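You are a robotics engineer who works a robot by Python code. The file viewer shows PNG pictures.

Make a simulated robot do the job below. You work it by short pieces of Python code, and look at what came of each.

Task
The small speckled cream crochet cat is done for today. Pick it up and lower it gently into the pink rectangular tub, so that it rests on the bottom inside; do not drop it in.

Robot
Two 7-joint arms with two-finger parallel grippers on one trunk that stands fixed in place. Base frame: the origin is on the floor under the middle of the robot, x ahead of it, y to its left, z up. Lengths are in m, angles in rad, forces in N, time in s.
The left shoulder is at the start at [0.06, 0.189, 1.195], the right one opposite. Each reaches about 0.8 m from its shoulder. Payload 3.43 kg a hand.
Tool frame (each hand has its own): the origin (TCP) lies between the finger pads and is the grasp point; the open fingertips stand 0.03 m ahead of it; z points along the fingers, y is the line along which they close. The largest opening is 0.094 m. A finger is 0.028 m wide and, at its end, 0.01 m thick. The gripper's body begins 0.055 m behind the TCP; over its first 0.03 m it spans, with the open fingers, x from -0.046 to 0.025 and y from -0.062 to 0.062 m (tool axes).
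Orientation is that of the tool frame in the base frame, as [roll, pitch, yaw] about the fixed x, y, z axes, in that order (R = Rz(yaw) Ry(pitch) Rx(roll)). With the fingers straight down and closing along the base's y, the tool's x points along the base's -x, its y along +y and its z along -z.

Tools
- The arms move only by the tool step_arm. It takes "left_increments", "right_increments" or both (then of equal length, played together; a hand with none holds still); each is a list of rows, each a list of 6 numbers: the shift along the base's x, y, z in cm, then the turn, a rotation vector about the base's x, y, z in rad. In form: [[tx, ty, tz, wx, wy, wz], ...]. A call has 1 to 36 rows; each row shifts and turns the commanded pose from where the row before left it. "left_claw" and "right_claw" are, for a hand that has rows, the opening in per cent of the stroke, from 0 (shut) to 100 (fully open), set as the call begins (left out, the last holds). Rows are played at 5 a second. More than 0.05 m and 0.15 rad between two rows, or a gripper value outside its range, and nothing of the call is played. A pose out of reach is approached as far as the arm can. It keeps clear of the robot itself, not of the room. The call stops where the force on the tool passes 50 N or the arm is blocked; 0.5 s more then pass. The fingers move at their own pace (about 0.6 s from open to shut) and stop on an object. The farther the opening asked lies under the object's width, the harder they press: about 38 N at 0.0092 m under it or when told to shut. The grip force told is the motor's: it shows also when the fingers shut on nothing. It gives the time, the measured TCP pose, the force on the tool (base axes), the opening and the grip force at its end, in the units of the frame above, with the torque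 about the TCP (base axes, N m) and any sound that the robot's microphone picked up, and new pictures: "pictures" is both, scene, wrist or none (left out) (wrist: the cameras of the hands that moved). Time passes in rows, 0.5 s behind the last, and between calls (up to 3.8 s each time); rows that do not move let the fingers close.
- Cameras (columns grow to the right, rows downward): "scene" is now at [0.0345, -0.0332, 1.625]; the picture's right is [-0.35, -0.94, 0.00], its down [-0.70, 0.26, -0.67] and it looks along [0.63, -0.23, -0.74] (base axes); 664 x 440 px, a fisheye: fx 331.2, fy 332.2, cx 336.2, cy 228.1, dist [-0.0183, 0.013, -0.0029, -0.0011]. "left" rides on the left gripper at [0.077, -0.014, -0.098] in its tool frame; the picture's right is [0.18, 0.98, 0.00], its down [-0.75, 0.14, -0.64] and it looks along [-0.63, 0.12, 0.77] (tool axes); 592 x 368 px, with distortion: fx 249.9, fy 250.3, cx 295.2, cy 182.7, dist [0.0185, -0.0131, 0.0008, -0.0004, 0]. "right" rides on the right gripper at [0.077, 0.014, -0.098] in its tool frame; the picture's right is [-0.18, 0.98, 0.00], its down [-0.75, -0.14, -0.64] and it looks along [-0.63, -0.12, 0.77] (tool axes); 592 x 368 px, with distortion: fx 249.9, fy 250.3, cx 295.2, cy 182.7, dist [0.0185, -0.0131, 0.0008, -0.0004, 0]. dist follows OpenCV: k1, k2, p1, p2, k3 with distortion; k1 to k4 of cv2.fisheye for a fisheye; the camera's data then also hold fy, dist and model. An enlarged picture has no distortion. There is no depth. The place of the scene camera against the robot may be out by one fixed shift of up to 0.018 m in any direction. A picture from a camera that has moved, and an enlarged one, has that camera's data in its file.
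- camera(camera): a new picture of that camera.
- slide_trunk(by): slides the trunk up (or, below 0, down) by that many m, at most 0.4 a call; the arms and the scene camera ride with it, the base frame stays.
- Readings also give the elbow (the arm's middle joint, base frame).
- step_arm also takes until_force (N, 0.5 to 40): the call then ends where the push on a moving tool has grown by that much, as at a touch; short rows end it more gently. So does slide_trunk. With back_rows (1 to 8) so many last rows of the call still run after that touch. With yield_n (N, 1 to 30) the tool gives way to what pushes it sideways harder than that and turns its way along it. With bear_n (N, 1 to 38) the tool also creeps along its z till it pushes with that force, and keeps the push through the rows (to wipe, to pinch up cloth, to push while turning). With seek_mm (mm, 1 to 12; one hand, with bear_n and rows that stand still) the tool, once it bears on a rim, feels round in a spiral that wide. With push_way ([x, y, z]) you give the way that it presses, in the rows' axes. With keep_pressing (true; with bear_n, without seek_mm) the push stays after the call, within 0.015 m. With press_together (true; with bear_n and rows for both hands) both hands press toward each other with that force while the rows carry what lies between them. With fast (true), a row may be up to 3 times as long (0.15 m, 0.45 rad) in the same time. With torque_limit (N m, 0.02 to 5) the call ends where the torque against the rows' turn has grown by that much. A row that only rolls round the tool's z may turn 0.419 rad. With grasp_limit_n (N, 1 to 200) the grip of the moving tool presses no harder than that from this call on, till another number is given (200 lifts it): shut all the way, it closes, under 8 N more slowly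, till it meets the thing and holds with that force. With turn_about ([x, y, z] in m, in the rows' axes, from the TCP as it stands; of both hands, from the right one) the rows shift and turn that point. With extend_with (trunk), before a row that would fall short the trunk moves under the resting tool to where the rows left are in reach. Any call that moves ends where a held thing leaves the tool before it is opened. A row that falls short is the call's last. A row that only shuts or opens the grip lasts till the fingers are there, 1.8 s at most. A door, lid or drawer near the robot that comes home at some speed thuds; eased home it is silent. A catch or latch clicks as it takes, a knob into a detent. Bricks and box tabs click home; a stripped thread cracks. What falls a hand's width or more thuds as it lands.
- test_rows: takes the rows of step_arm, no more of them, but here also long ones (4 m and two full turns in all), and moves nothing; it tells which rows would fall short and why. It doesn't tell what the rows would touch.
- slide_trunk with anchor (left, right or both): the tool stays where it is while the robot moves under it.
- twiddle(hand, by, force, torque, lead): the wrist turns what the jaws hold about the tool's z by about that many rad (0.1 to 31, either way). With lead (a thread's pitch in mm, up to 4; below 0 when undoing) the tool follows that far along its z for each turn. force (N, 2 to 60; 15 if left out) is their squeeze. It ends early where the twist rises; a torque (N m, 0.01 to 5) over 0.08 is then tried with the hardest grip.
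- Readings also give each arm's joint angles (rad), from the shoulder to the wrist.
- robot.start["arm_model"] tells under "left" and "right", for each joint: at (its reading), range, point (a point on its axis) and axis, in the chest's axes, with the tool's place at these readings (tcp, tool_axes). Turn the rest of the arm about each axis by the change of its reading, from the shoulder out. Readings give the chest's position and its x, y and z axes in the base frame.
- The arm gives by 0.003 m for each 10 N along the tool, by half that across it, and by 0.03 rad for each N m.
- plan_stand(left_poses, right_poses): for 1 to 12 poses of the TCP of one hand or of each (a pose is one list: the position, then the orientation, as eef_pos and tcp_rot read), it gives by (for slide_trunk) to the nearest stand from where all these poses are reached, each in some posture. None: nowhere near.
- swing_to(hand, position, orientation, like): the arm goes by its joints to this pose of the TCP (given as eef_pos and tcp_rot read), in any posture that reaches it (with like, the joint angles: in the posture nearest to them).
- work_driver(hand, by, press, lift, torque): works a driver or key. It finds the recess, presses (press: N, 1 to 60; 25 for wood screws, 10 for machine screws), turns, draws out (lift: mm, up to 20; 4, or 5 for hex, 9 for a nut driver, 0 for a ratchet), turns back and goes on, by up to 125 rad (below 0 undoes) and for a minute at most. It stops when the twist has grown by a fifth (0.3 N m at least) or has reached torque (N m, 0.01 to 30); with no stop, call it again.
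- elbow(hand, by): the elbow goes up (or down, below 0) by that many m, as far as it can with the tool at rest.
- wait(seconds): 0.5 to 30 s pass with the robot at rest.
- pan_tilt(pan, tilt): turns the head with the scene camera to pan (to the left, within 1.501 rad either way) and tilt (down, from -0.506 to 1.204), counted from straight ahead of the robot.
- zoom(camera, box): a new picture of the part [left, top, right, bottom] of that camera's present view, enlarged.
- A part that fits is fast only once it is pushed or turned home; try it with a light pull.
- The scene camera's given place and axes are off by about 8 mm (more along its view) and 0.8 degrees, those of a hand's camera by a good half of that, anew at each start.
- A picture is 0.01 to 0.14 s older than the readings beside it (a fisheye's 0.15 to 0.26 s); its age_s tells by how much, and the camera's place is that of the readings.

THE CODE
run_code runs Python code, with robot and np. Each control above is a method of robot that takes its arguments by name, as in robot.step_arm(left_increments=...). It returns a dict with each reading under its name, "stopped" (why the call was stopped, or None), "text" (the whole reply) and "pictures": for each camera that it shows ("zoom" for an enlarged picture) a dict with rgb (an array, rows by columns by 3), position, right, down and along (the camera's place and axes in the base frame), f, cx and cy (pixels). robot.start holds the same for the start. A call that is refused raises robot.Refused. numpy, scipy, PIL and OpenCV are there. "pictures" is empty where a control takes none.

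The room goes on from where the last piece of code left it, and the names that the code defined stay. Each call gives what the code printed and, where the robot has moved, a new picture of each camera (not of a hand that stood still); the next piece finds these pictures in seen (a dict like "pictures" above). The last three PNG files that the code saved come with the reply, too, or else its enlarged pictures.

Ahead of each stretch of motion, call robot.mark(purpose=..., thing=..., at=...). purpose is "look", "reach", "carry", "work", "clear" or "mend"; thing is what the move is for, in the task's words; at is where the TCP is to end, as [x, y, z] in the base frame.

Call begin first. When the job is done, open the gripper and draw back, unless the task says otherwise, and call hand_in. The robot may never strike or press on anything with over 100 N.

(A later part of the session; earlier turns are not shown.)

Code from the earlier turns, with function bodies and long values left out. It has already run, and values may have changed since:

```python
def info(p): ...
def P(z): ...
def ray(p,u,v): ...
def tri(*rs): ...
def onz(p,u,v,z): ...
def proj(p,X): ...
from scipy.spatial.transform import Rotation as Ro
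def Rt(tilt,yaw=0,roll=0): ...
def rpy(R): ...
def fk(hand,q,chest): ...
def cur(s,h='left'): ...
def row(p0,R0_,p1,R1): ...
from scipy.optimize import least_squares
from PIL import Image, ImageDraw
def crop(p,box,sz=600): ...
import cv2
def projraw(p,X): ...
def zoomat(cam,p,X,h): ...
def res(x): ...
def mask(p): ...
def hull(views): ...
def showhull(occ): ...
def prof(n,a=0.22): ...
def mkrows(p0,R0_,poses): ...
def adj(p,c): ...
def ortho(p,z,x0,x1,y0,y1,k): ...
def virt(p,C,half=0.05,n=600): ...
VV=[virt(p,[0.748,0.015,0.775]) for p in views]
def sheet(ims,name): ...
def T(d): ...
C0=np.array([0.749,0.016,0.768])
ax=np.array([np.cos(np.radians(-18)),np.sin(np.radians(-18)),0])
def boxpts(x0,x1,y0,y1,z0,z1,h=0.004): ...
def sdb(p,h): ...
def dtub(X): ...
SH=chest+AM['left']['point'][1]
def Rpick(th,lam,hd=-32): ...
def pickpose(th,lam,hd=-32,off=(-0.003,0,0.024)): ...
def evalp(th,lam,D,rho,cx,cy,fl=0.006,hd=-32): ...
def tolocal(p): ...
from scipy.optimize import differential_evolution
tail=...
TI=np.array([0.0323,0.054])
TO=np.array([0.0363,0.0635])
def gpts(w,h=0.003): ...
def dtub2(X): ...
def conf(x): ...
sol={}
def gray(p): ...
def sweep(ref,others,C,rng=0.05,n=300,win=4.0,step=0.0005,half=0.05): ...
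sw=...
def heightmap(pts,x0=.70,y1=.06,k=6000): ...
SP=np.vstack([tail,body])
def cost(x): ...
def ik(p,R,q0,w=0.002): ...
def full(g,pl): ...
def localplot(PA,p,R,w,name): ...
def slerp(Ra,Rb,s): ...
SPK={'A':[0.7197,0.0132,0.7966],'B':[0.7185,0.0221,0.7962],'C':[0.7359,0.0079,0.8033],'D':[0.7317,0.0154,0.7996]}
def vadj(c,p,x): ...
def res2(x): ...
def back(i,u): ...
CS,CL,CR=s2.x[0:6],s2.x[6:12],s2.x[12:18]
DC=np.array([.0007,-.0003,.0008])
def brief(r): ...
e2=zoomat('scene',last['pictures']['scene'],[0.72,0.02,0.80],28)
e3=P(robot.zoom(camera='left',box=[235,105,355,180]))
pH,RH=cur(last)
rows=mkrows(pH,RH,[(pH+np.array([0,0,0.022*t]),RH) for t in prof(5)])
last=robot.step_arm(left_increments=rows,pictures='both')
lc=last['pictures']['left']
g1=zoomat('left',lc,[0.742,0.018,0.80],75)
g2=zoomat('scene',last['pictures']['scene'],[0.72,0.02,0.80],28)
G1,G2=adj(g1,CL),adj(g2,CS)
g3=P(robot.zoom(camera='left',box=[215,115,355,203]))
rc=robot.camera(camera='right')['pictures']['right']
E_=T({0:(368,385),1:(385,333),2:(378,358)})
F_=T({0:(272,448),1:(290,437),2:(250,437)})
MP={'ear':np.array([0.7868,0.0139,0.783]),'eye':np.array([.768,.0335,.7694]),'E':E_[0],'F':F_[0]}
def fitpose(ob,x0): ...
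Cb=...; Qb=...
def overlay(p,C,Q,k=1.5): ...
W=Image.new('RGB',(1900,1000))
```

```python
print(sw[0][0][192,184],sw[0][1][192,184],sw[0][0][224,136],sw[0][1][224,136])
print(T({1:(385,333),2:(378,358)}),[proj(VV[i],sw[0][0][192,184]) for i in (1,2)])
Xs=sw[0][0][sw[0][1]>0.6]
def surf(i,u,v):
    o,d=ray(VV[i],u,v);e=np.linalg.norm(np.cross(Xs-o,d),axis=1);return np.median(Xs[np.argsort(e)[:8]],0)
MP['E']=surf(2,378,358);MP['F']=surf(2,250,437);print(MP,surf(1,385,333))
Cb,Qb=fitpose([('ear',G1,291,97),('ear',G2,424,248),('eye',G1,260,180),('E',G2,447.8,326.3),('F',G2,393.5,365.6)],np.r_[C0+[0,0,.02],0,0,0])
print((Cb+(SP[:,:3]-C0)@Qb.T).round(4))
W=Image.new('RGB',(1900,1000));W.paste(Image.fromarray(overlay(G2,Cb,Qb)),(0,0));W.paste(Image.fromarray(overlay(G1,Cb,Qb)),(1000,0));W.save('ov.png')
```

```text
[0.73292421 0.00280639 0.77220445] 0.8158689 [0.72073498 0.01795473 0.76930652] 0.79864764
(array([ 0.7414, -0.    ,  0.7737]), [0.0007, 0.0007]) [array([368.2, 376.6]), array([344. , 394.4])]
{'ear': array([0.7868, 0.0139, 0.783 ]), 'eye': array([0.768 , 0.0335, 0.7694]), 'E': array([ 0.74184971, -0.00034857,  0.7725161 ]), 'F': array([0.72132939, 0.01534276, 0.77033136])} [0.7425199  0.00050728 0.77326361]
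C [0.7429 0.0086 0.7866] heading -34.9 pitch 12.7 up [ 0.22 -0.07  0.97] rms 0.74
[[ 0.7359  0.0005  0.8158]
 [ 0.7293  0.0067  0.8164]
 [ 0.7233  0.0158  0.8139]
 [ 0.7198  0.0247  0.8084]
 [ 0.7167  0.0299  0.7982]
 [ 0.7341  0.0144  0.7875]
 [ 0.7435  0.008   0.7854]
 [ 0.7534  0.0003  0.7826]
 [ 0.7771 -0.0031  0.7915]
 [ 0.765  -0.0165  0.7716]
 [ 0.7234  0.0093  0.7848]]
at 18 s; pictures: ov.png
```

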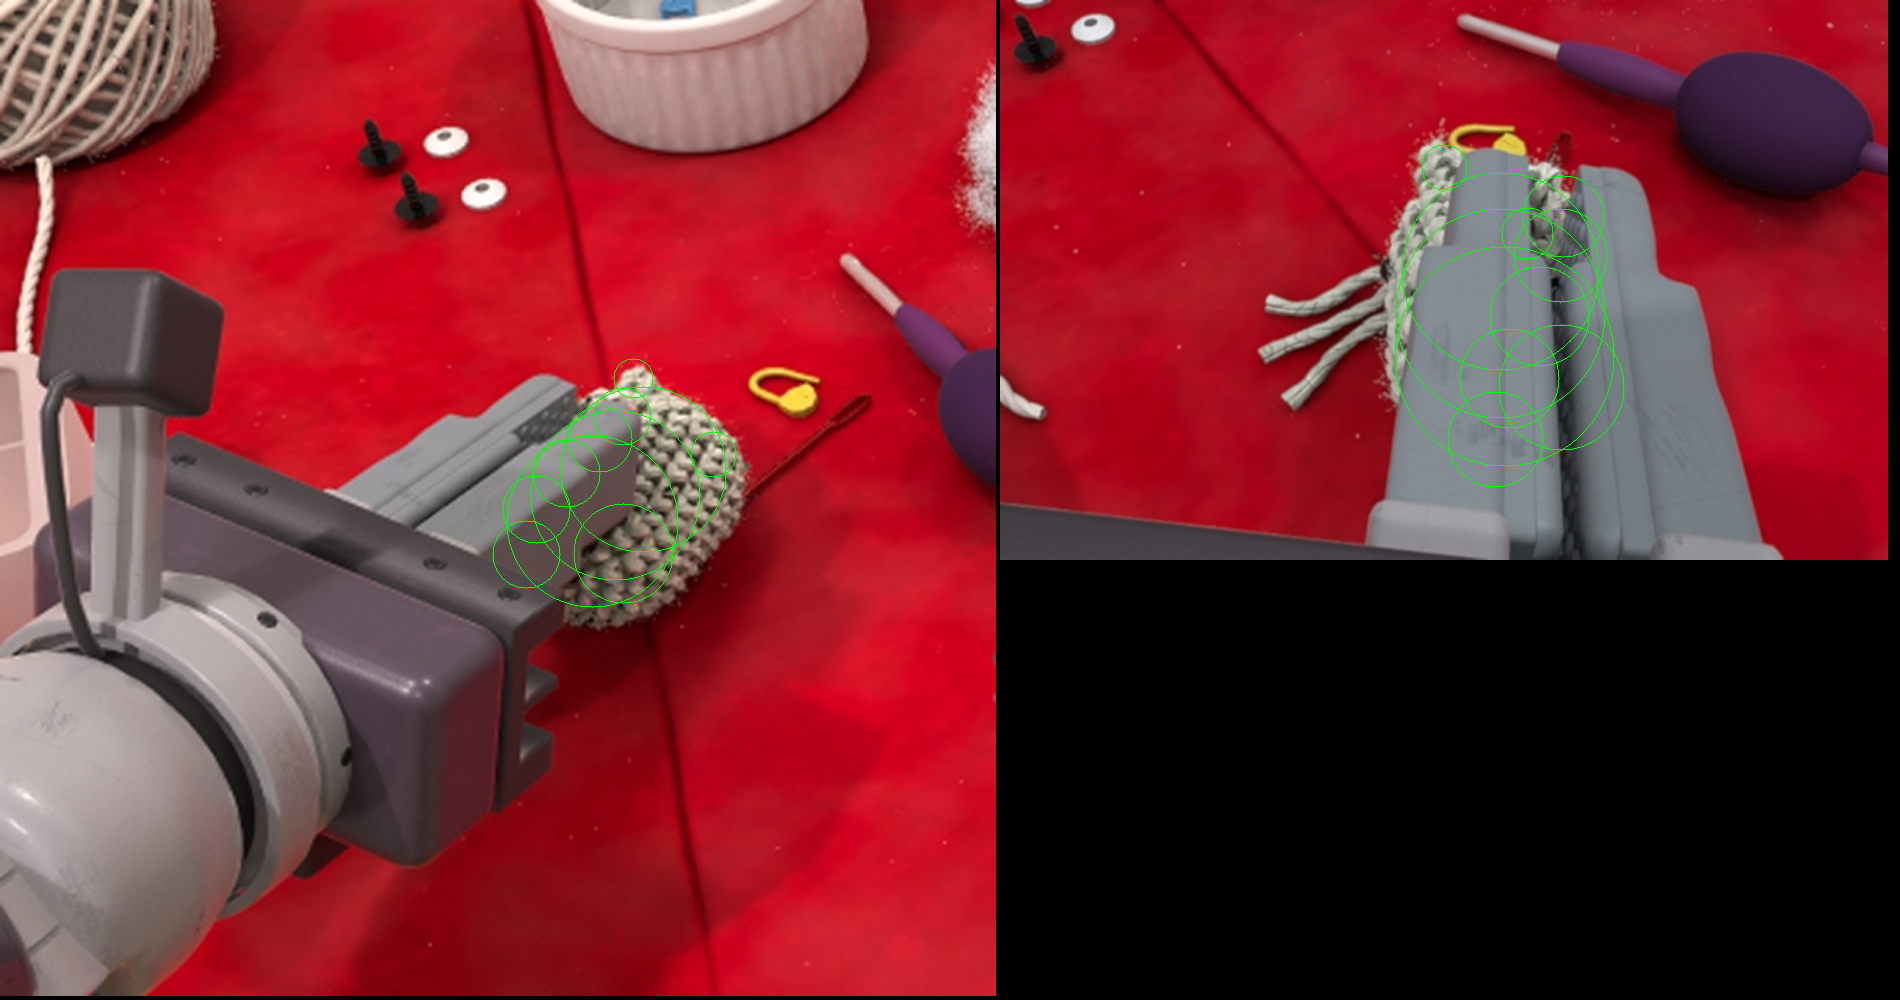

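```python
pT,RT=cur(last)
body2=np.array([[0.739,0.0185,0.7665,.022],[0.750,0.015,0.7665,.022],[0.762,0.0105,0.7665,.0215],[0.783,0.0145,0.781,.005],[0.780,-0.002,0.760,.006],[0.731,0.011,0.761,.012]])
SP=np.vstack([tail,body2]);TC=np.array([0.774,0.1873]);ZR=0.8188;ZF=0.7535
def inhand(Cb,Qb,pT,RT): return (Cb+(SP[:,:3]-C0)@Qb.T-pT)@RT,RT.T@(Cb-pT),RT.T@Qb
SPh,Ch,Qh=inhand(Cb,Qb,pT,RT);print(Ch.round(4),(Qh@ax).round(3))
Gop=gpts(0.019);Gcl=gpts(0.0066)
def place(x):
    hd,tl,ro,cx,cy=x;R=Rt(tl,hd,180+ro);sp=(SPh-Ch)@R.T;C=np.array([cx,cy,ZF-0.003-(sp[:,2]-SP[:,3]).min()]);sp+=C;p=C-R@Ch;a=R@Qh@ax
    return dict(p=p,R=R,C=C,cc=(-sdb(sp[:,:2],TI)-SP[:,3]).min(),fc=dtub2(p+Gop@R.T).min(),fcl=dtub2(p+Gcl@R.T).min(),r=np.linalg.norm(p-.205*R[:,2]-SH),head=np.degrees(np.arctan2(a[1],a[0])),pitch=np.degrees(-np.arcsin(a[2])))
def show(x):
    c=place(x);print(np.round(x,3).tolist(),{k:round(float(c[k]),4) for k in ('cc','fc','fcl','r','head','pitch')},c['C'][2].round(4),c['p'].round(4),c['R'][:,2].round(2),c['R'][:,1].round(2))
for pm in (15,20,25,30,35,40,45):
    o=differential_evolution(lambda x:(lambda c:-min(c['cc'],c['fc'])+2*max(0,c['r']-.590)+.01*max(0,c['pitch']-pm)+.01*max(0,60-c['head']))(place(x)),[(20,80),(35,85),(-40,40),(.765,.783),(.18,.21)],seed=2,maxiter=150,popsize=10,polish=False,tol=1e-4)
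    sol['q',pm]=o.x;show(o.x)
```

```text
[-0.0283 -0.0006  0.0502] [ 0.073 -0.078  0.994]
[54.022, 72.856, -23.611, 0.765, 0.21] {'cc': -0.0098, 'fc': -0.0507, 'fcl': -0.0507, 'r': 0.5916, 'head': 59.9993, 'pitch': 14.9998} 0.7761 [0.7326 0.1838 0.8159] [ 0.56  0.77 -0.29] [ 0.81 -0.44  0.38]
[53.806, 67.963, -24.959, 0.765, 0.21] {'cc': -0.0094, 'fc': -0.041, 'fcl': -0.041, 'r': 0.59, 'head': 59.9999, 'pitch': 19.9997} 0.7773 [0.734  0.187  0.8201] [ 0.55  0.75 -0.38] [ 0.83 -0.41  0.39]
[53.539, 63.036, -25.997, 0.765, 0.21] {'cc': -0.0088, 'fc': -0.031, 'fcl': -0.031, 'r': 0.59, 'head': 59.9998, 'pitch': 25.0} 0.7784 [0.7358 0.1904 0.824 ] [ 0.53  0.72 -0.45] [ 0.84 -0.37  0.39]
[53.123, 58.353, -29.435, 0.765, 0.21] {'cc': -0.0077, 'fc': -0.0231, 'fcl': -0.0231, 'r': 0.59, 'head': 60.0, 'pitch': 29.9997} 0.7794 [0.7365 0.1943 0.8269] [ 0.51  0.68 -0.52] [ 0.85 -0.32  0.42]
[52.586, 53.903, -35.105, 0.765, 0.21] {'cc': -0.0062, 'fc': -0.0169, 'fcl': -0.0169, 'r': 0.59, 'head': 60.0, 'pitch': 34.9999} 0.7802 [0.7362 0.1984 0.8287] [ 0.49  0.64 -0.59] [ 0.86 -0.23  0.46]
[52.198, 51.141, -39.996, 0.765, 0.21] {'cc': -0.0048, 'fc': -0.0143, 'fcl': -0.0134, 'r': 0.59, 'head': 60.0, 'pitch': 38.2511} 0.7808 [0.7355 0.2009 0.8294] [ 0.48  0.62 -0.63] [ 0.85 -0.15  0.5 ]
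[52.241, 51.55, -39.997, 0.765, 0.21] {'cc': -0.0049, 'fc': -0.0143, 'fcl': -0.0143, 'r': 0.59, 'head': 60.0, 'pitch': 37.8458} 0.7807 [0.7357 0.2006 0.8291] [ 0.48  0.62 -0.62] [ 0.85 -0.15  0.5 ]
at 18 s; pictures: none, as the robot has not moved
```

```python
G3=adj(g3,CL);im=cv2.resize(np.uint8(g3['rgb']),None,fx=2.5,fy=2.5,interpolation=cv2.INTER_CUBIC)
for k in 'ABCD':
    a=proj(G3,Cb+Qb@(SPK[k]-C0));b=proj(G3,SPK[k]+DC+pT-pH+RT@[.0015,0,.0013])
    cv2.putText(im,k,tuple(int(t*2.5) for t in a),0,.6,(0,255,0),1);cv2.putText(im,k,tuple(int(t*2.5) for t in b),0,.6,(0,200,255),1)
Image.fromarray(im).save('g3.png')
Image.fromarray(cv2.resize(np.uint8(e3['rgb']),None,fx=2.5,fy=2.5,interpolation=cv2.INTER_CUBIC)).save('e3.png')
g4=P(robot.zoom(camera='left',box=[262,120,352,178]));Image.fromarray(cv2.resize(np.uint8(g4['rgb']),None,fx=2.5,fy=2.5,interpolation=cv2.INTER_CUBIC)).save('g4.png')
```

```text
at 18 s; pictures: g3.png, e3.png, g4.png
```

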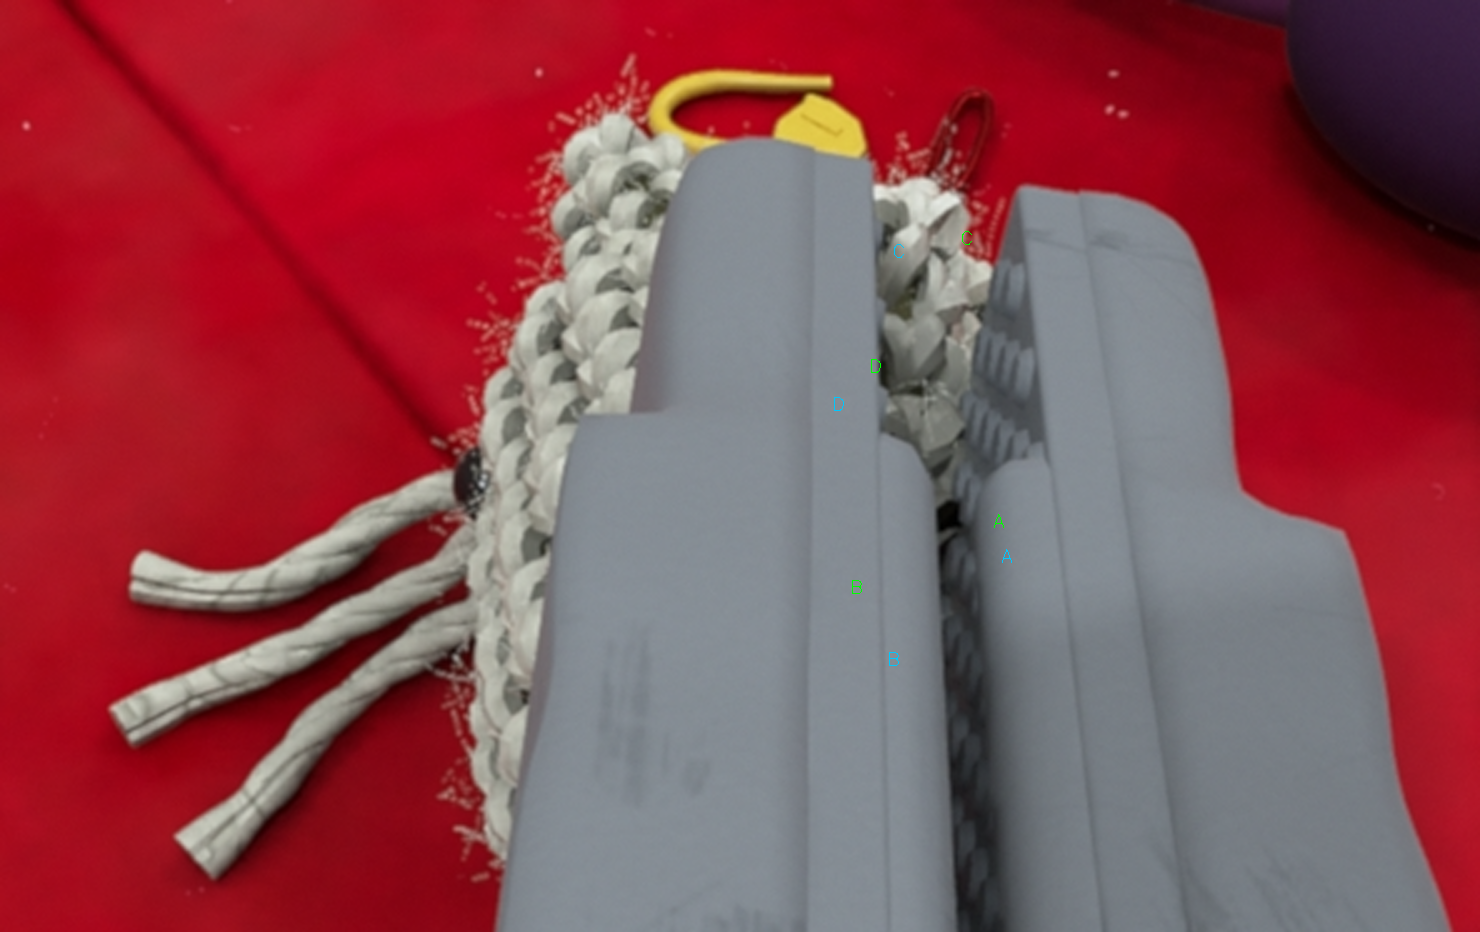

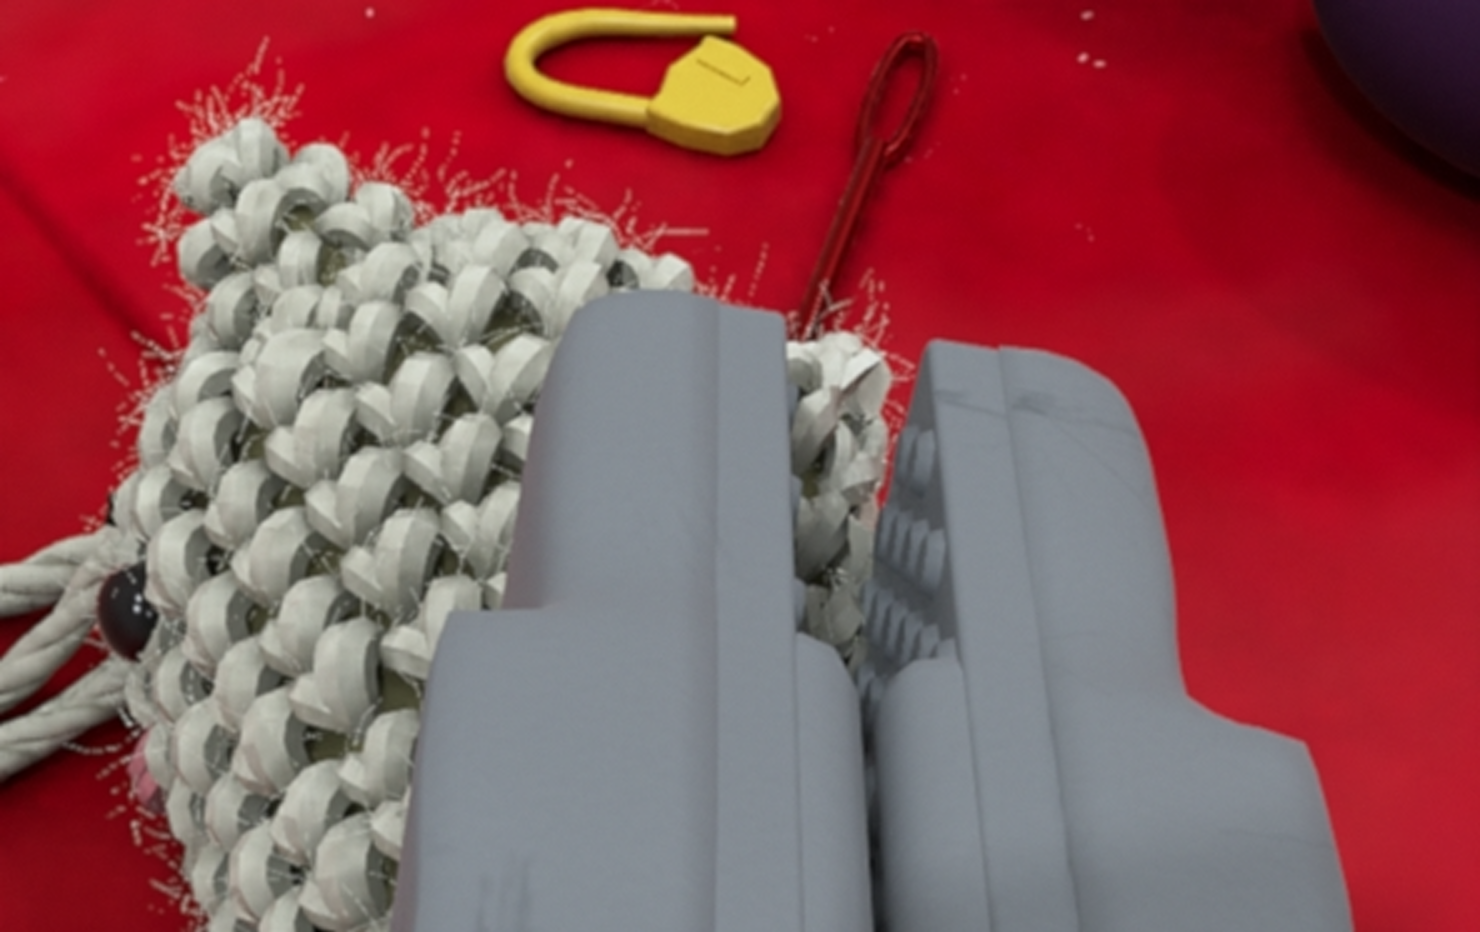

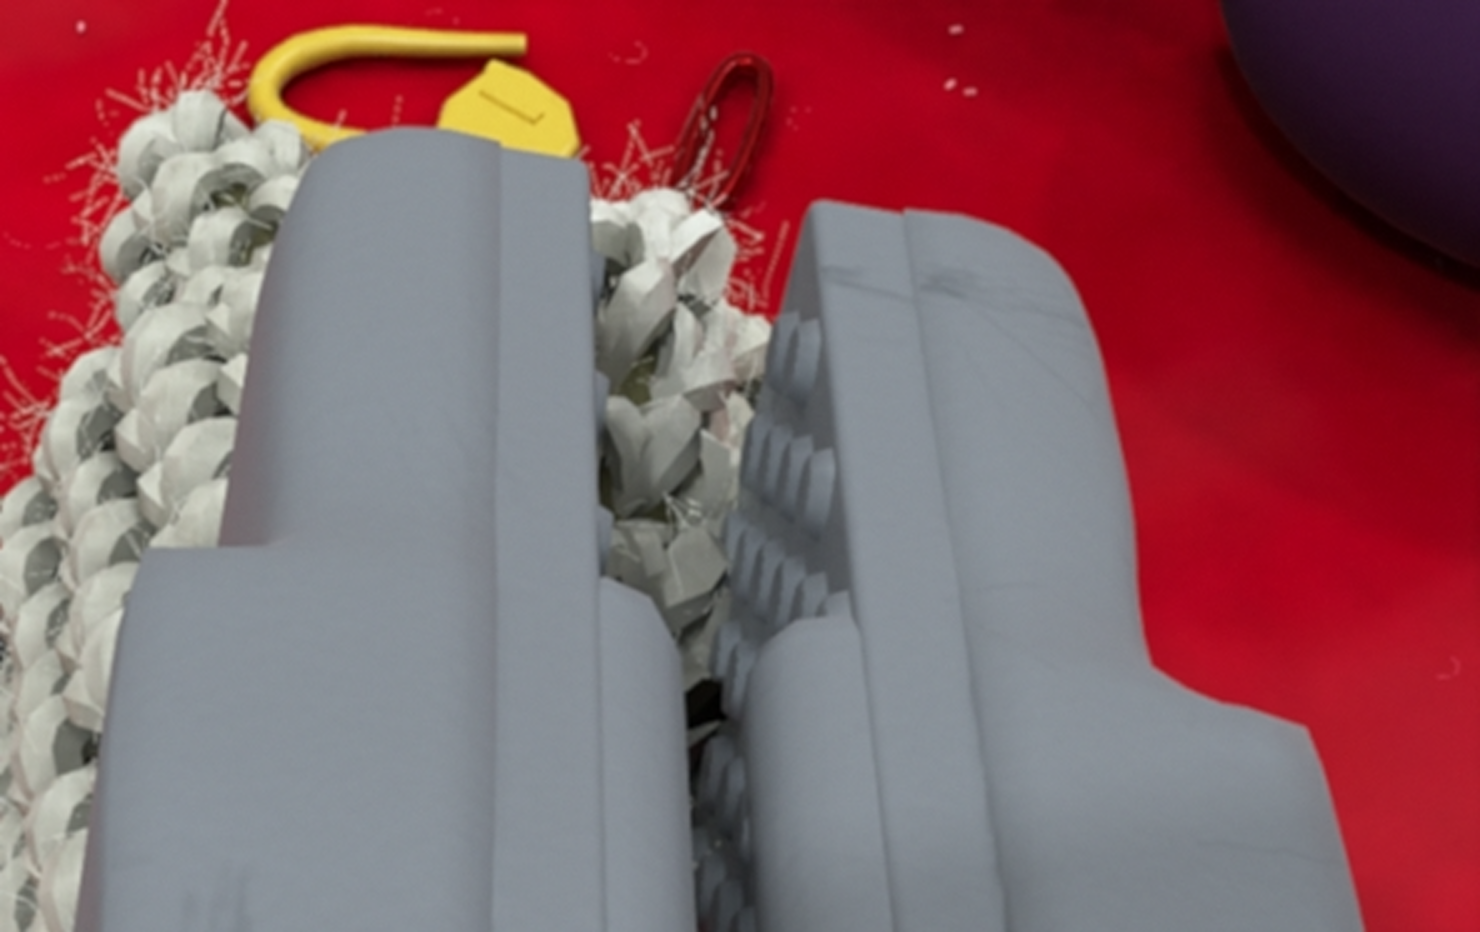

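```python
for hm,pm in ((35,40),(40,40),(40,45),(45,45),(50,45),(45,50),(50,50),(55,50),(45,55),(50,60)):
    o=differential_evolution(lambda x:(lambda c:-min(c['cc'],c['fcl'])+2*max(0,c['r']-.590)+.002*max(0,c['pitch']-pm)+.002*max(0,hm-c['head']))(place(x)),[(10,70),(30,65),(-60,40),(.765,.783),(.17,.21)],seed=2,maxiter=200,popsize=10,polish=False,tol=1e-4)
    sol['q',hm,pm]=o.x;show(o.x)
```

```text
[39.256, 46.354, -8.989, 0.773, 0.202] {'cc': 0.0035, 'fc': 0.0018, 'fcl': 0.0035, 'r': 0.59, 'head': 45.8721, 'pitch': 39.9982} 0.783 [0.7575 0.1938 0.8379] [ 0.56  0.46 -0.69] [ 0.71 -0.7   0.11]
[39.256, 46.353, -8.992, 0.773, 0.202] {'cc': 0.0035, 'fc': 0.0018, 'fcl': 0.0035, 'r': 0.59, 'head': 45.8726, 'pitch': 39.9993} 0.783 [0.7575 0.1938 0.8379] [ 0.56  0.46 -0.69] [ 0.71 -0.7   0.11]
[35.812, 42.141, -18.342, 0.773, 0.203] {'cc': 0.0039, 'fc': 0.0016, 'fcl': 0.0039, 'r': 0.59, 'head': 43.6844, 'pitch': 44.999} 0.7839 [0.757  0.2014 0.8393] [ 0.54  0.39 -0.74] [ 0.74 -0.63  0.21]
[37.775, 44.283, -13.589, 0.773, 0.202] {'cc': 0.0037, 'fc': 0.0017, 'fcl': 0.0037, 'r': 0.59, 'head': 45.0004, 'pitch': 42.4483} 0.7835 [0.7572 0.1974 0.8387] [ 0.55  0.43 -0.72] [ 0.73 -0.67  0.16]
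[43.625, 49.427, -9.41, 0.77, 0.203] {'cc': 0.0006, 'fc': -0.0024, 'fcl': 0.0006, 'r': 0.59, 'head': 50.0, 'pitch': 36.9804} 0.7816 [0.7527 0.1923 0.8355] [ 0.55  0.52 -0.65] [ 0.76 -0.64  0.12]
[37.776, 44.284, -13.584, 0.773, 0.202] {'cc': 0.0037, 'fc': 0.0017, 'fcl': 0.0037, 'r': 0.59, 'head': 45.0001, 'pitch': 42.4471} 0.7835 [0.7572 0.1974 0.8387] [ 0.55  0.43 -0.72] [ 0.73 -0.67  0.16]
[42.588, 45.704, -18.13, 0.769, 0.204] {'cc': 0.0002, 'fc': -0.0033, 'fcl': 0.0002, 'r': 0.59, 'head': 50.0, 'pitch': 41.4475} 0.7824 [0.7506 0.199  0.8368] [ 0.53  0.48 -0.7 ] [ 0.8  -0.55  0.22]
[47.663, 49.572, -23.442, 0.767, 0.208] {'cc': -0.0039, 'fc': -0.0078, 'fcl': -0.0039, 'r': 0.59, 'head': 55.0001, 'pitch': 38.116} 0.7812 [0.7448 0.1991 0.8336] [ 0.51  0.56 -0.65] [ 0.85 -0.43  0.3 ]
[37.775, 44.282, -13.589, 0.773, 0.202] {'cc': 0.0037, 'fc': 0.0017, 'fcl': 0.0037, 'r': 0.59, 'head': 45.0001, 'pitch': 42.4485} 0.7835 [0.7572 0.1974 0.8387] [ 0.55  0.43 -0.72] [ 0.73 -0.67  0.16]
[42.566, 45.634, -18.327, 0.769, 0.204] {'cc': 0.0002, 'fc': -0.0034, 'fcl': 0.0002, 'r': 0.59, 'head': 50.0, 'pitch': 41.5354} 0.7825 [0.7506 0.1991 0.8369] [ 0.53  0.48 -0.7 ] [ 0.8  -0.55  0.22]
at 18 s; pictures: none, as the robot has not moved
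```

```python
def angs(R):
    z=R[:,2];hd=np.degrees(np.arctan2(z[1],z[0]));tl=np.degrees(np.arccos(-z[2]));return np.array([hd,tl,np.degrees(Ro.from_matrix(Rt(tl,hd,180).T@R).as_rotvec()[2])])
def RA(a): return Rt(a[1],a[0],180+a[2])
GPh=np.array([-.007,0,.023])
def fin(x):
    R=RA(x[:3]);p=np.array(x[3:6])-R@GPh
    return dict(p=p,R=R,fc=dtub2(p+Gop@R.T).min(),fcl=dtub2(p+Gcl@R.T).min(),r=np.linalg.norm(p-.205*R[:,2]-SH))
for hm in (25,30,35):
  for xm in (.772,.778):
    o=differential_evolution(lambda x:(lambda c:x[5]+5*max(0,.002-c['fc'])+5*max(0,c['r']-.590))(fin(x)),[(hm,50),(35,60),(-15,15),(.765,xm),(.182,.19),(.79,.82)],seed=1,maxiter=100,popsize=10,polish=False,tol=1e-5)
    print(o.x.round(4),{k:np.round(v,4) for k,v in fin(o.x).items() if k!='R'})
aS=angs(RT);aHov=np.array([39,48.5,-9.]);RHov=RA(aHov);pHov=np.array([.772,.203,.783+.080])-RHov@Ch
print(aS,pHov,np.linalg.norm(pHov-.205*RHov[:,2]-SH))
Cs=pT+RT@Ch;Ce=pHov+RHov@Ch
def bez(Pn,t): return (1-t)**3*Pn[0]+3*(1-t)**2*t*Pn[1]+3*(1-t)*t*t*Pn[2]+t**3*Pn[3]
poses=[]
for t in prof(22):
    w=t*t*(3-2*t)*0.5+0.5*t;a=aS+(aHov-aS)*np.array([w,w**1.5,w]);R=RA(a)
    poses.append((bez([Cs,Cs+[0,0,.125],Ce+[-.008,-.06,.035],Ce],t)-R@Ch,R))
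rows=mkrows(pT,RT,poses);print(robot.test_rows(left_increments=rows)['text'])
q=np.array(last['left_joint angles'])
for p,R in poses:
    q,e=ik(p,R,q,0.005);print(q.round(2),round(e,4),(p+R@Ch).round(3),(dtub(p+SPh@R.T)-SP[:,3]).min().round(3),dtub(p+Gcl@R.T).min().round(3))
```

```text
[25.0066 39.4209 14.9913  0.772   0.1899  0.7967] {'p': array([0.7643, 0.1843, 0.8187]), 'fc': np.float64(0.002), 'fcl': np.float64(0.0028), 'r': np.float64(0.59)}
[25.0025 40.9612 10.6915  0.7762  0.1899  0.7946] {'p': array([0.7678, 0.1846, 0.8164]), 'fc': np.float64(0.002), 'fcl': np.float64(0.002), 'r': np.float64(0.59)}
[30.0194 42.2615 14.9974  0.772   0.19    0.8004] {'p': array([0.7638, 0.1832, 0.8219]), 'fc': np.float64(0.002), 'fcl': np.float64(0.0032), 'r': np.float64(0.5899)}
[30.0088 42.9304 13.2128  0.7736  0.1896  0.7992] {'p': array([0.7652, 0.1829, 0.8207]), 'fc': np.float64(0.002), 'fcl': np.float64(0.002), 'r': np.float64(0.59)}
[35.0025 46.0254 13.8003  0.7715  0.19    0.8046] {'p': array([0.7628, 0.1818, 0.8254]), 'fc': np.float64(0.002), 'fcl': np.float64(0.002), 'r': np.float64(0.59)}
[35.0043 46.0133 13.8412  0.7715  0.19    0.8046] {'p': array([0.7628, 0.1818, 0.8254]), 'fc': np.float64(0.002), 'fcl': np.float64(0.002), 'r': np.float64(0.59)}
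[-38.701422    72.36850939   9.56151249] [0.75477287 0.19402194 0.91722745] 0.5871991344051793
max step 1.5 0.108
every row is in reach
[-0.08  0.79  1.04  0.36  1.95  0.61  0.75] 0.0 [0.743 0.009 0.79 ] 0.088 0.036
[-0.08  0.75  1.06  0.37  1.96  0.59  0.76] 0.0 [0.743 0.009 0.799] 0.088 0.038
[-0.09  0.69  1.09  0.39  1.99  0.55  0.76] 0.0 [0.743 0.011 0.812] 0.086 0.045
[-0.11  0.62  1.13  0.4   2.03  0.49  0.77] 0.0 [0.744 0.014 0.826] 0.084 0.057
[-0.12  0.55  1.17  0.41  2.08  0.41  0.77] 0.0 [0.745 0.02  0.84 ] 0.081 0.07
[-0.14  0.5   1.2   0.4   2.14  0.32  0.78] 0.0 [0.746 0.027 0.852] 0.078 0.083
[-0.16  0.45  1.24  0.38  2.2   0.22  0.78] 0.0001 [0.747 0.036 0.862] 0.075 0.095
[-0.18  0.43  1.27  0.32  2.25  0.11  0.79] 0.0001 [0.749 0.047 0.87 ] 0.071 0.096
[-0.19  0.42  1.3   0.24  2.27 -0.02  0.83] 0.0001 [0.751 0.058 0.877] 0.065 0.095
[-0.21  0.43  1.31  0.17  2.28 -0.14  0.88] 0.0001 [0.752 0.07  0.882] 0.058 0.094
[-0.22  0.46  1.28  0.13  2.28 -0.26  0.94] 0.0 [0.754 0.083 0.885] 0.051 0.092
[-0.23  0.5   1.22  0.1   2.28 -0.37  0.99] 0.0 [0.757 0.097 0.887] 0.045 0.091
[-0.23  0.56  1.15  0.08  2.3  -0.48  1.04] 0.0 [0.759 0.111 0.887] 0.041 0.091
[-0.23  0.63  1.06  0.08  2.31 -0.58  1.08] 0.0001 [0.761 0.125 0.887] 0.039 0.09
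[-0.22  0.71  0.95  0.07  2.33 -0.68  1.11] 0.0001 [0.763 0.139 0.885] 0.037 0.089
[-0.21  0.8   0.83  0.07  2.36 -0.77  1.13] 0.0001 [0.765 0.152 0.882] 0.037 0.087
[-0.2   0.89  0.7   0.08  2.38 -0.85  1.16] 0.0001 [0.767 0.166 0.879] 0.032 0.083
[-0.19  0.99  0.56  0.09  2.4  -0.91  1.18] 0.0001 [0.769 0.178 0.875] 0.028 0.08
[-0.18  1.09  0.43  0.11  2.41 -0.97  1.19] 0.0001 [0.77  0.189 0.87 ] 0.023 0.076
[-0.16  1.17  0.31  0.13  2.43 -1.    1.2 ] 0.0001 [0.771 0.197 0.866] 0.019 0.072
[-0.16  1.22  0.23  0.15  2.43 -1.02  1.2 ] 0.0001 [0.772 0.201 0.864] 0.016 0.07
[-0.16  1.24  0.2   0.16  2.44 -1.03  1.21] 0.0 [0.772 0.203 0.863] 0.015 0.069
at 18 s; pictures: scene
```

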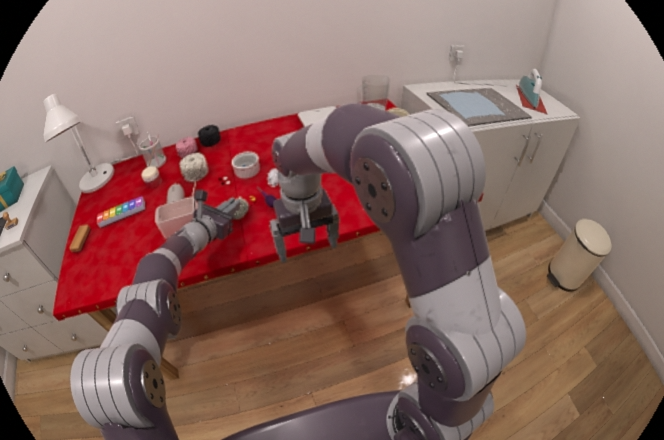

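```python
robot.mark(purpose='carry',thing='small speckled cream crochet cat',at=pHov.round(4).tolist())
last=robot.step_arm(left_increments=rows,pictures='both');brief(last)
pT,RT=cur(last);print(angs(RT),pT-pHov)
lc=last['pictures']['left']
h1=P(robot.zoom(camera='left',box=[165,75,445,250]));h2=zoomat('scene',last['pictures']['scene'],[0.76,0.185,0.83],32)
```

```text
{'stopped': None, 'clock': 23.4, 'left_eef_pos': [0.7563, 0.1917, 0.9157], 'left_tcp_rot': [2.969, -0.833, 0.914], 'left_ft_force': [0.9, 0.1, -0.4], 'left_torque': [0.0, 0.03, 0.01], 'left_gripper_width': 0.0066, 'left_grasp_force': 12.4, 'left_joint angles': [-0.161, 1.18, 0.195, 0.283, 2.403, -0.984, 1.262], 'left_elbow': [0.3641, 0.1364, 1.0448], "left joints allow a turn about the tool's z of": [4.363, -1.745], 'chest position': [0.0026, -0.0013, 0.9849]}
[39.11164168 48.49655188 -8.87331657] [ 0.00152713 -0.00232194 -0.00152745]
at 23 s; pictures: scene, left, 127_zoom.png, 128_zoom.png
```

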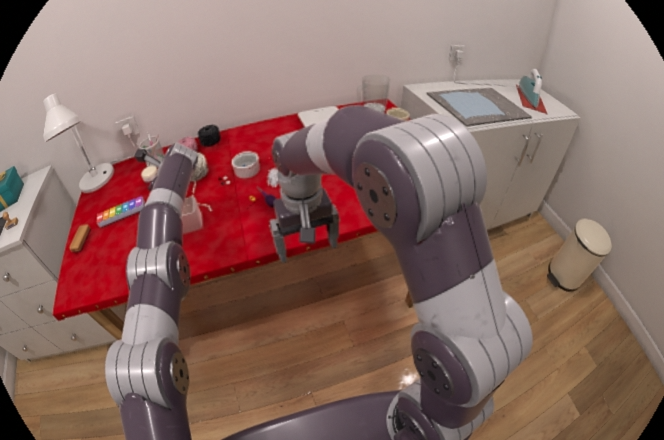

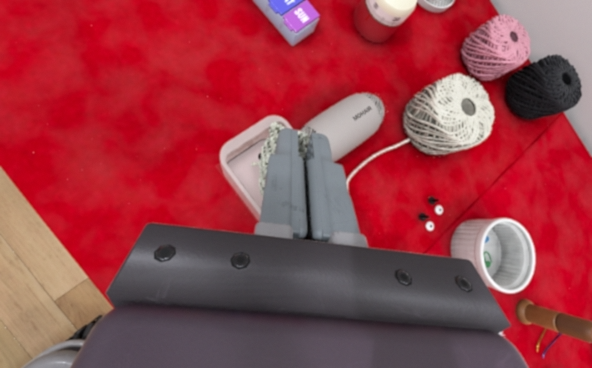

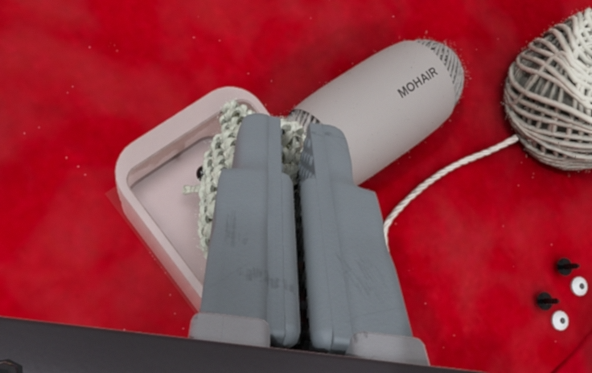

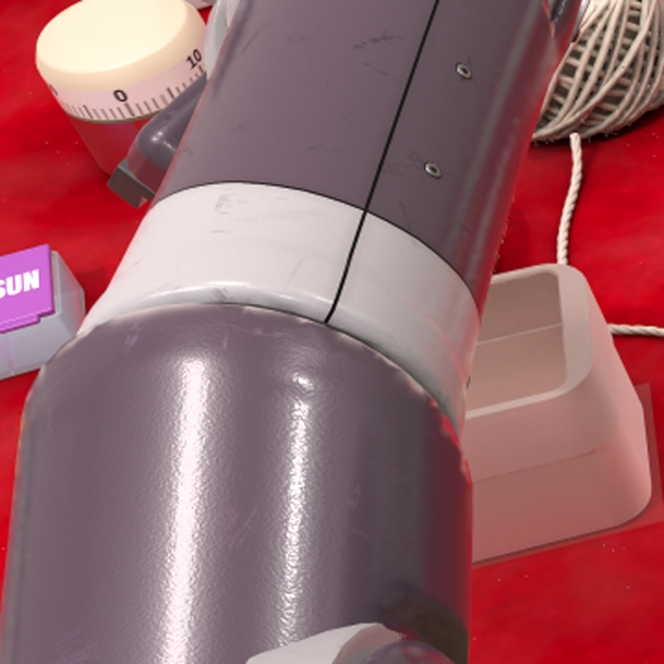

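```python
def ov2(p,pT,RT,k=2.5,fing=None,cat=True):
    im=cv2.resize(np.uint8(p['rgb']),None,fx=k,fy=k,interpolation=cv2.INTER_CUBIC);pp=lambda X:tuple(int((a+.5)*k) for a in proj(p,X))
    if cat:
        for b,r_ in zip(SPh,SP[:,3]):
            X=pT+RT@b;cv2.circle(im,pp(X),int(k*r_*p['f']/((X-p['position'])@p['along'])),(0,255,0),1)
        for n in ('ear','eye'): cv2.drawMarker(im,pp(pT+RT@(Ch+Qh@(MP[n]-C0))),(255,255,0),0,12)
    for H in (TI,TO):
        cv2.polylines(im,[np.array([pp([*(TC+H*sg),ZR]) for sg in ([1,1],[1,-1],[-1,-1],[-1,1])],np.int32)],True,(0,200,255),1)
    if fing:
        for X in pT+gpts(fing)@RT.T:
            if abs(X[2]-ZR)<.0015: cv2.circle(im,pp(X),2,(255,0,255),-1)
    return im
Image.fromarray(ov2(adj(h1,CL),pT,RT)).save('ov.png')
rc=robot.camera(camera='right')['pictures']['right'];print(projraw(rc,pT+RT@Ch),projraw(rc,[.774,.187,.819]))
h3=P(robot.zoom(camera='right',box=[432,215,592,368]))
Image.fromarray(ov2(adj(h3,CR),pT,RT)).save('ov2.png')
```

```text
[564.52463072 297.24331611] [532.24043197 270.67809353]
at 23 s; pictures: ov.png, ov2.png
```

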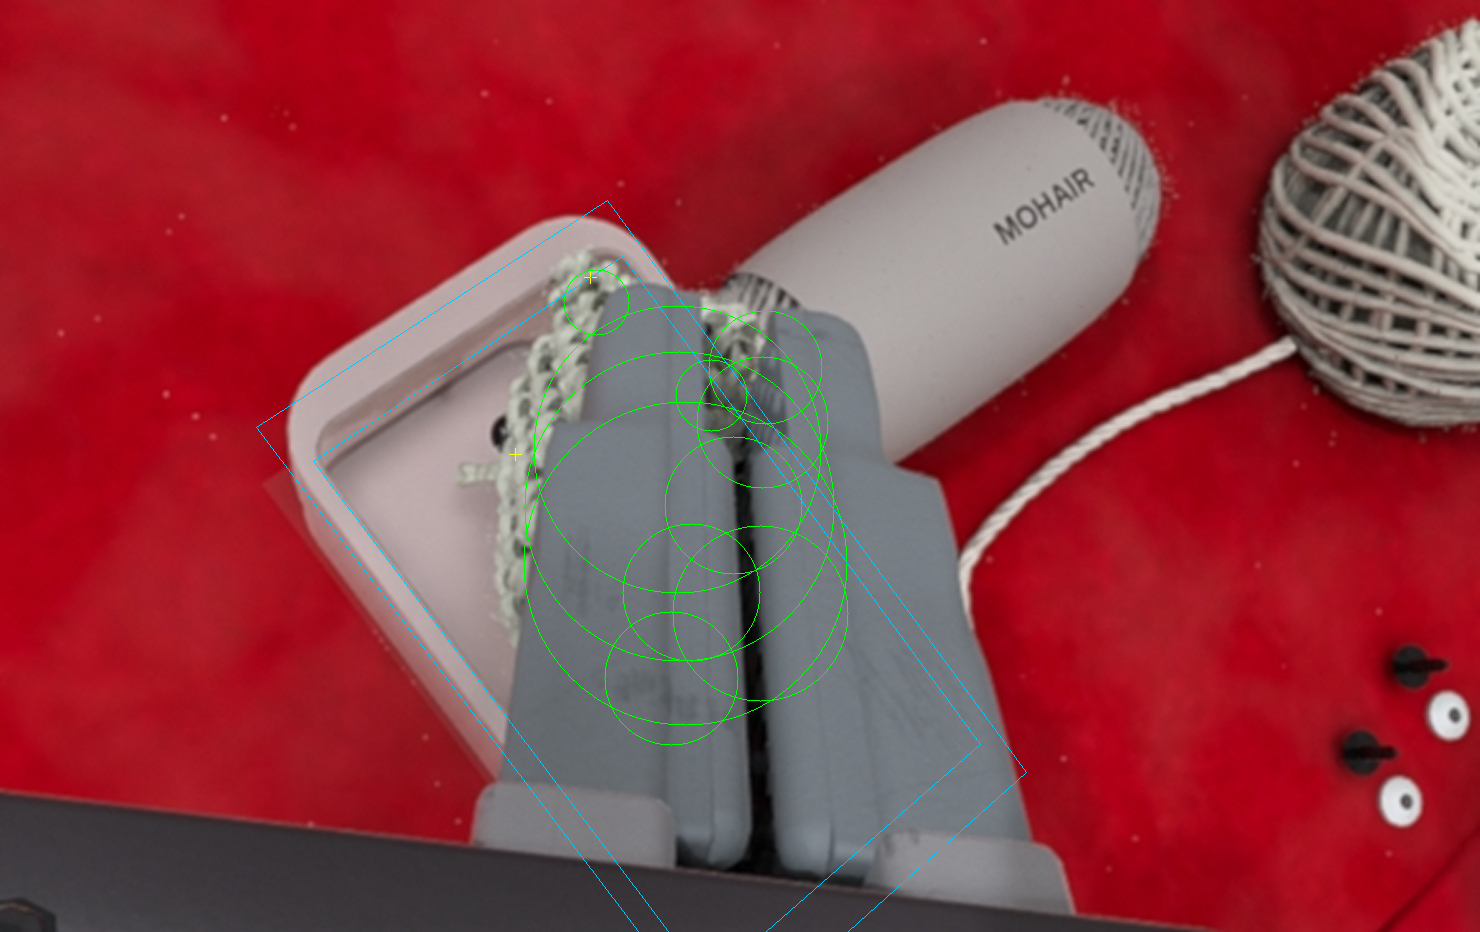

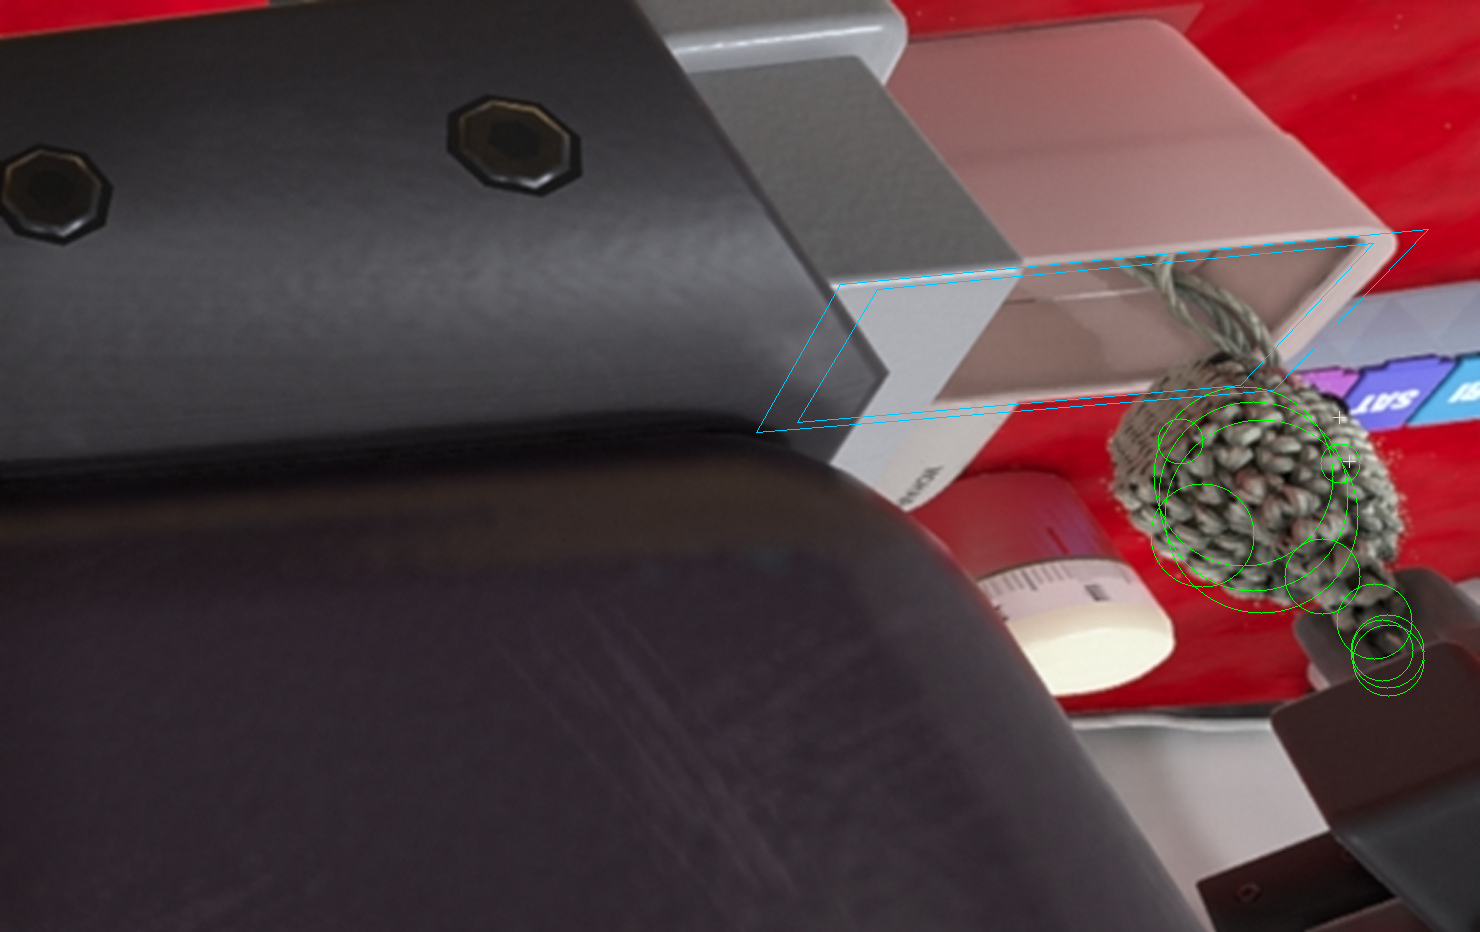

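```python
H1,H3=adj(h1,CL),adj(h3,CR)
def refit(ob,pT,RT):
    root=SPh[4]
    def f(x):
        Q=Ro.from_rotvec(x[3:]);r=list(x[:3]/.0015)+list(x[3:]/.15)
        for k,p,u,v in ob:
            o,d=ray(p,u,v);X=pT+RT@(root+x[:3]+Q.apply(Ch+Qh@(MP[k]-C0)-root));r+=list(np.cross(X-o,d)*1000)
        return r
    o=least_squares(f,np.zeros(6));Q=Ro.from_rotvec(o.x[3:]).as_matrix();print(o.x.round(4),o.cost)
    return root+o.x[:3]+(SPh-root)@Q.T,root+o.x[:3]+Q@(Ch-root),Q@Qh
SPh,Ch,Qh=refit([('ear',H1,578/2.5,262/2.5),('eye',H1,502/2.5,432/2.5),('eye',H3,1338/2.5,405/2.5)],pT,RT)
print((pT+SPh@RT.T).round(4));a=RT@Qh@ax;print(pT+RT@Ch,np.degrees([np.arctan2(a[1],a[0]),-np.arcsin(a[2])]))
v=virt(H3,[.77,.195,.845],half=.08,n=400);Image.fromarray(ov2(v,pT,RT)).save('ov2.png')
o=differential_evolution(lambda x:(lambda c:-min(c['cc'],c['fcl'])+2*max(0,c['r']-.590)+.002*max(0,c['pitch']-40)+.002*max(0,46-c['head'])-.01*x[4])(place(x)),[(10,70),(30,65),(-12,10),(.765,.783),(.17,.21)],seed=2,maxiter=200,popsize=10,polish=False,tol=1e-4);show(o.x);xE=o.x
```

```text
[-0.0002 -0.0013  0.0025  0.0073  0.0159 -0.0083] 3.368102742505437
[[0.7844 0.21   0.8884]
 [0.7782 0.2048 0.8924]
 [0.7688 0.1988 0.8935]
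 [0.7594 0.1937 0.8909]
 [0.7533 0.1865 0.8836]
 [0.7687 0.196  0.8651]
 [0.775  0.2027 0.8581]
 [0.7825 0.2098 0.8506]
 [0.7868 0.2351 0.8475]
 [0.7983 0.2145 0.8347]
 [0.7727 0.1845 0.8666]]
[0.77399043 0.20323348 0.85984449] [46.18165485 37.02815988]
[39.239, 45.797, -11.993, 0.773, 0.201] {'cc': 0.0036, 'fc': 0.0014, 'fcl': 0.0044, 'r': 0.59, 'head': 46.9017, 'pitch': 39.9986} 0.7826 [0.7564 0.1924 0.8393] [ 0.56  0.45 -0.7 ] [ 0.73 -0.67  0.15]
at 23 s; pictures: ov2.png
```

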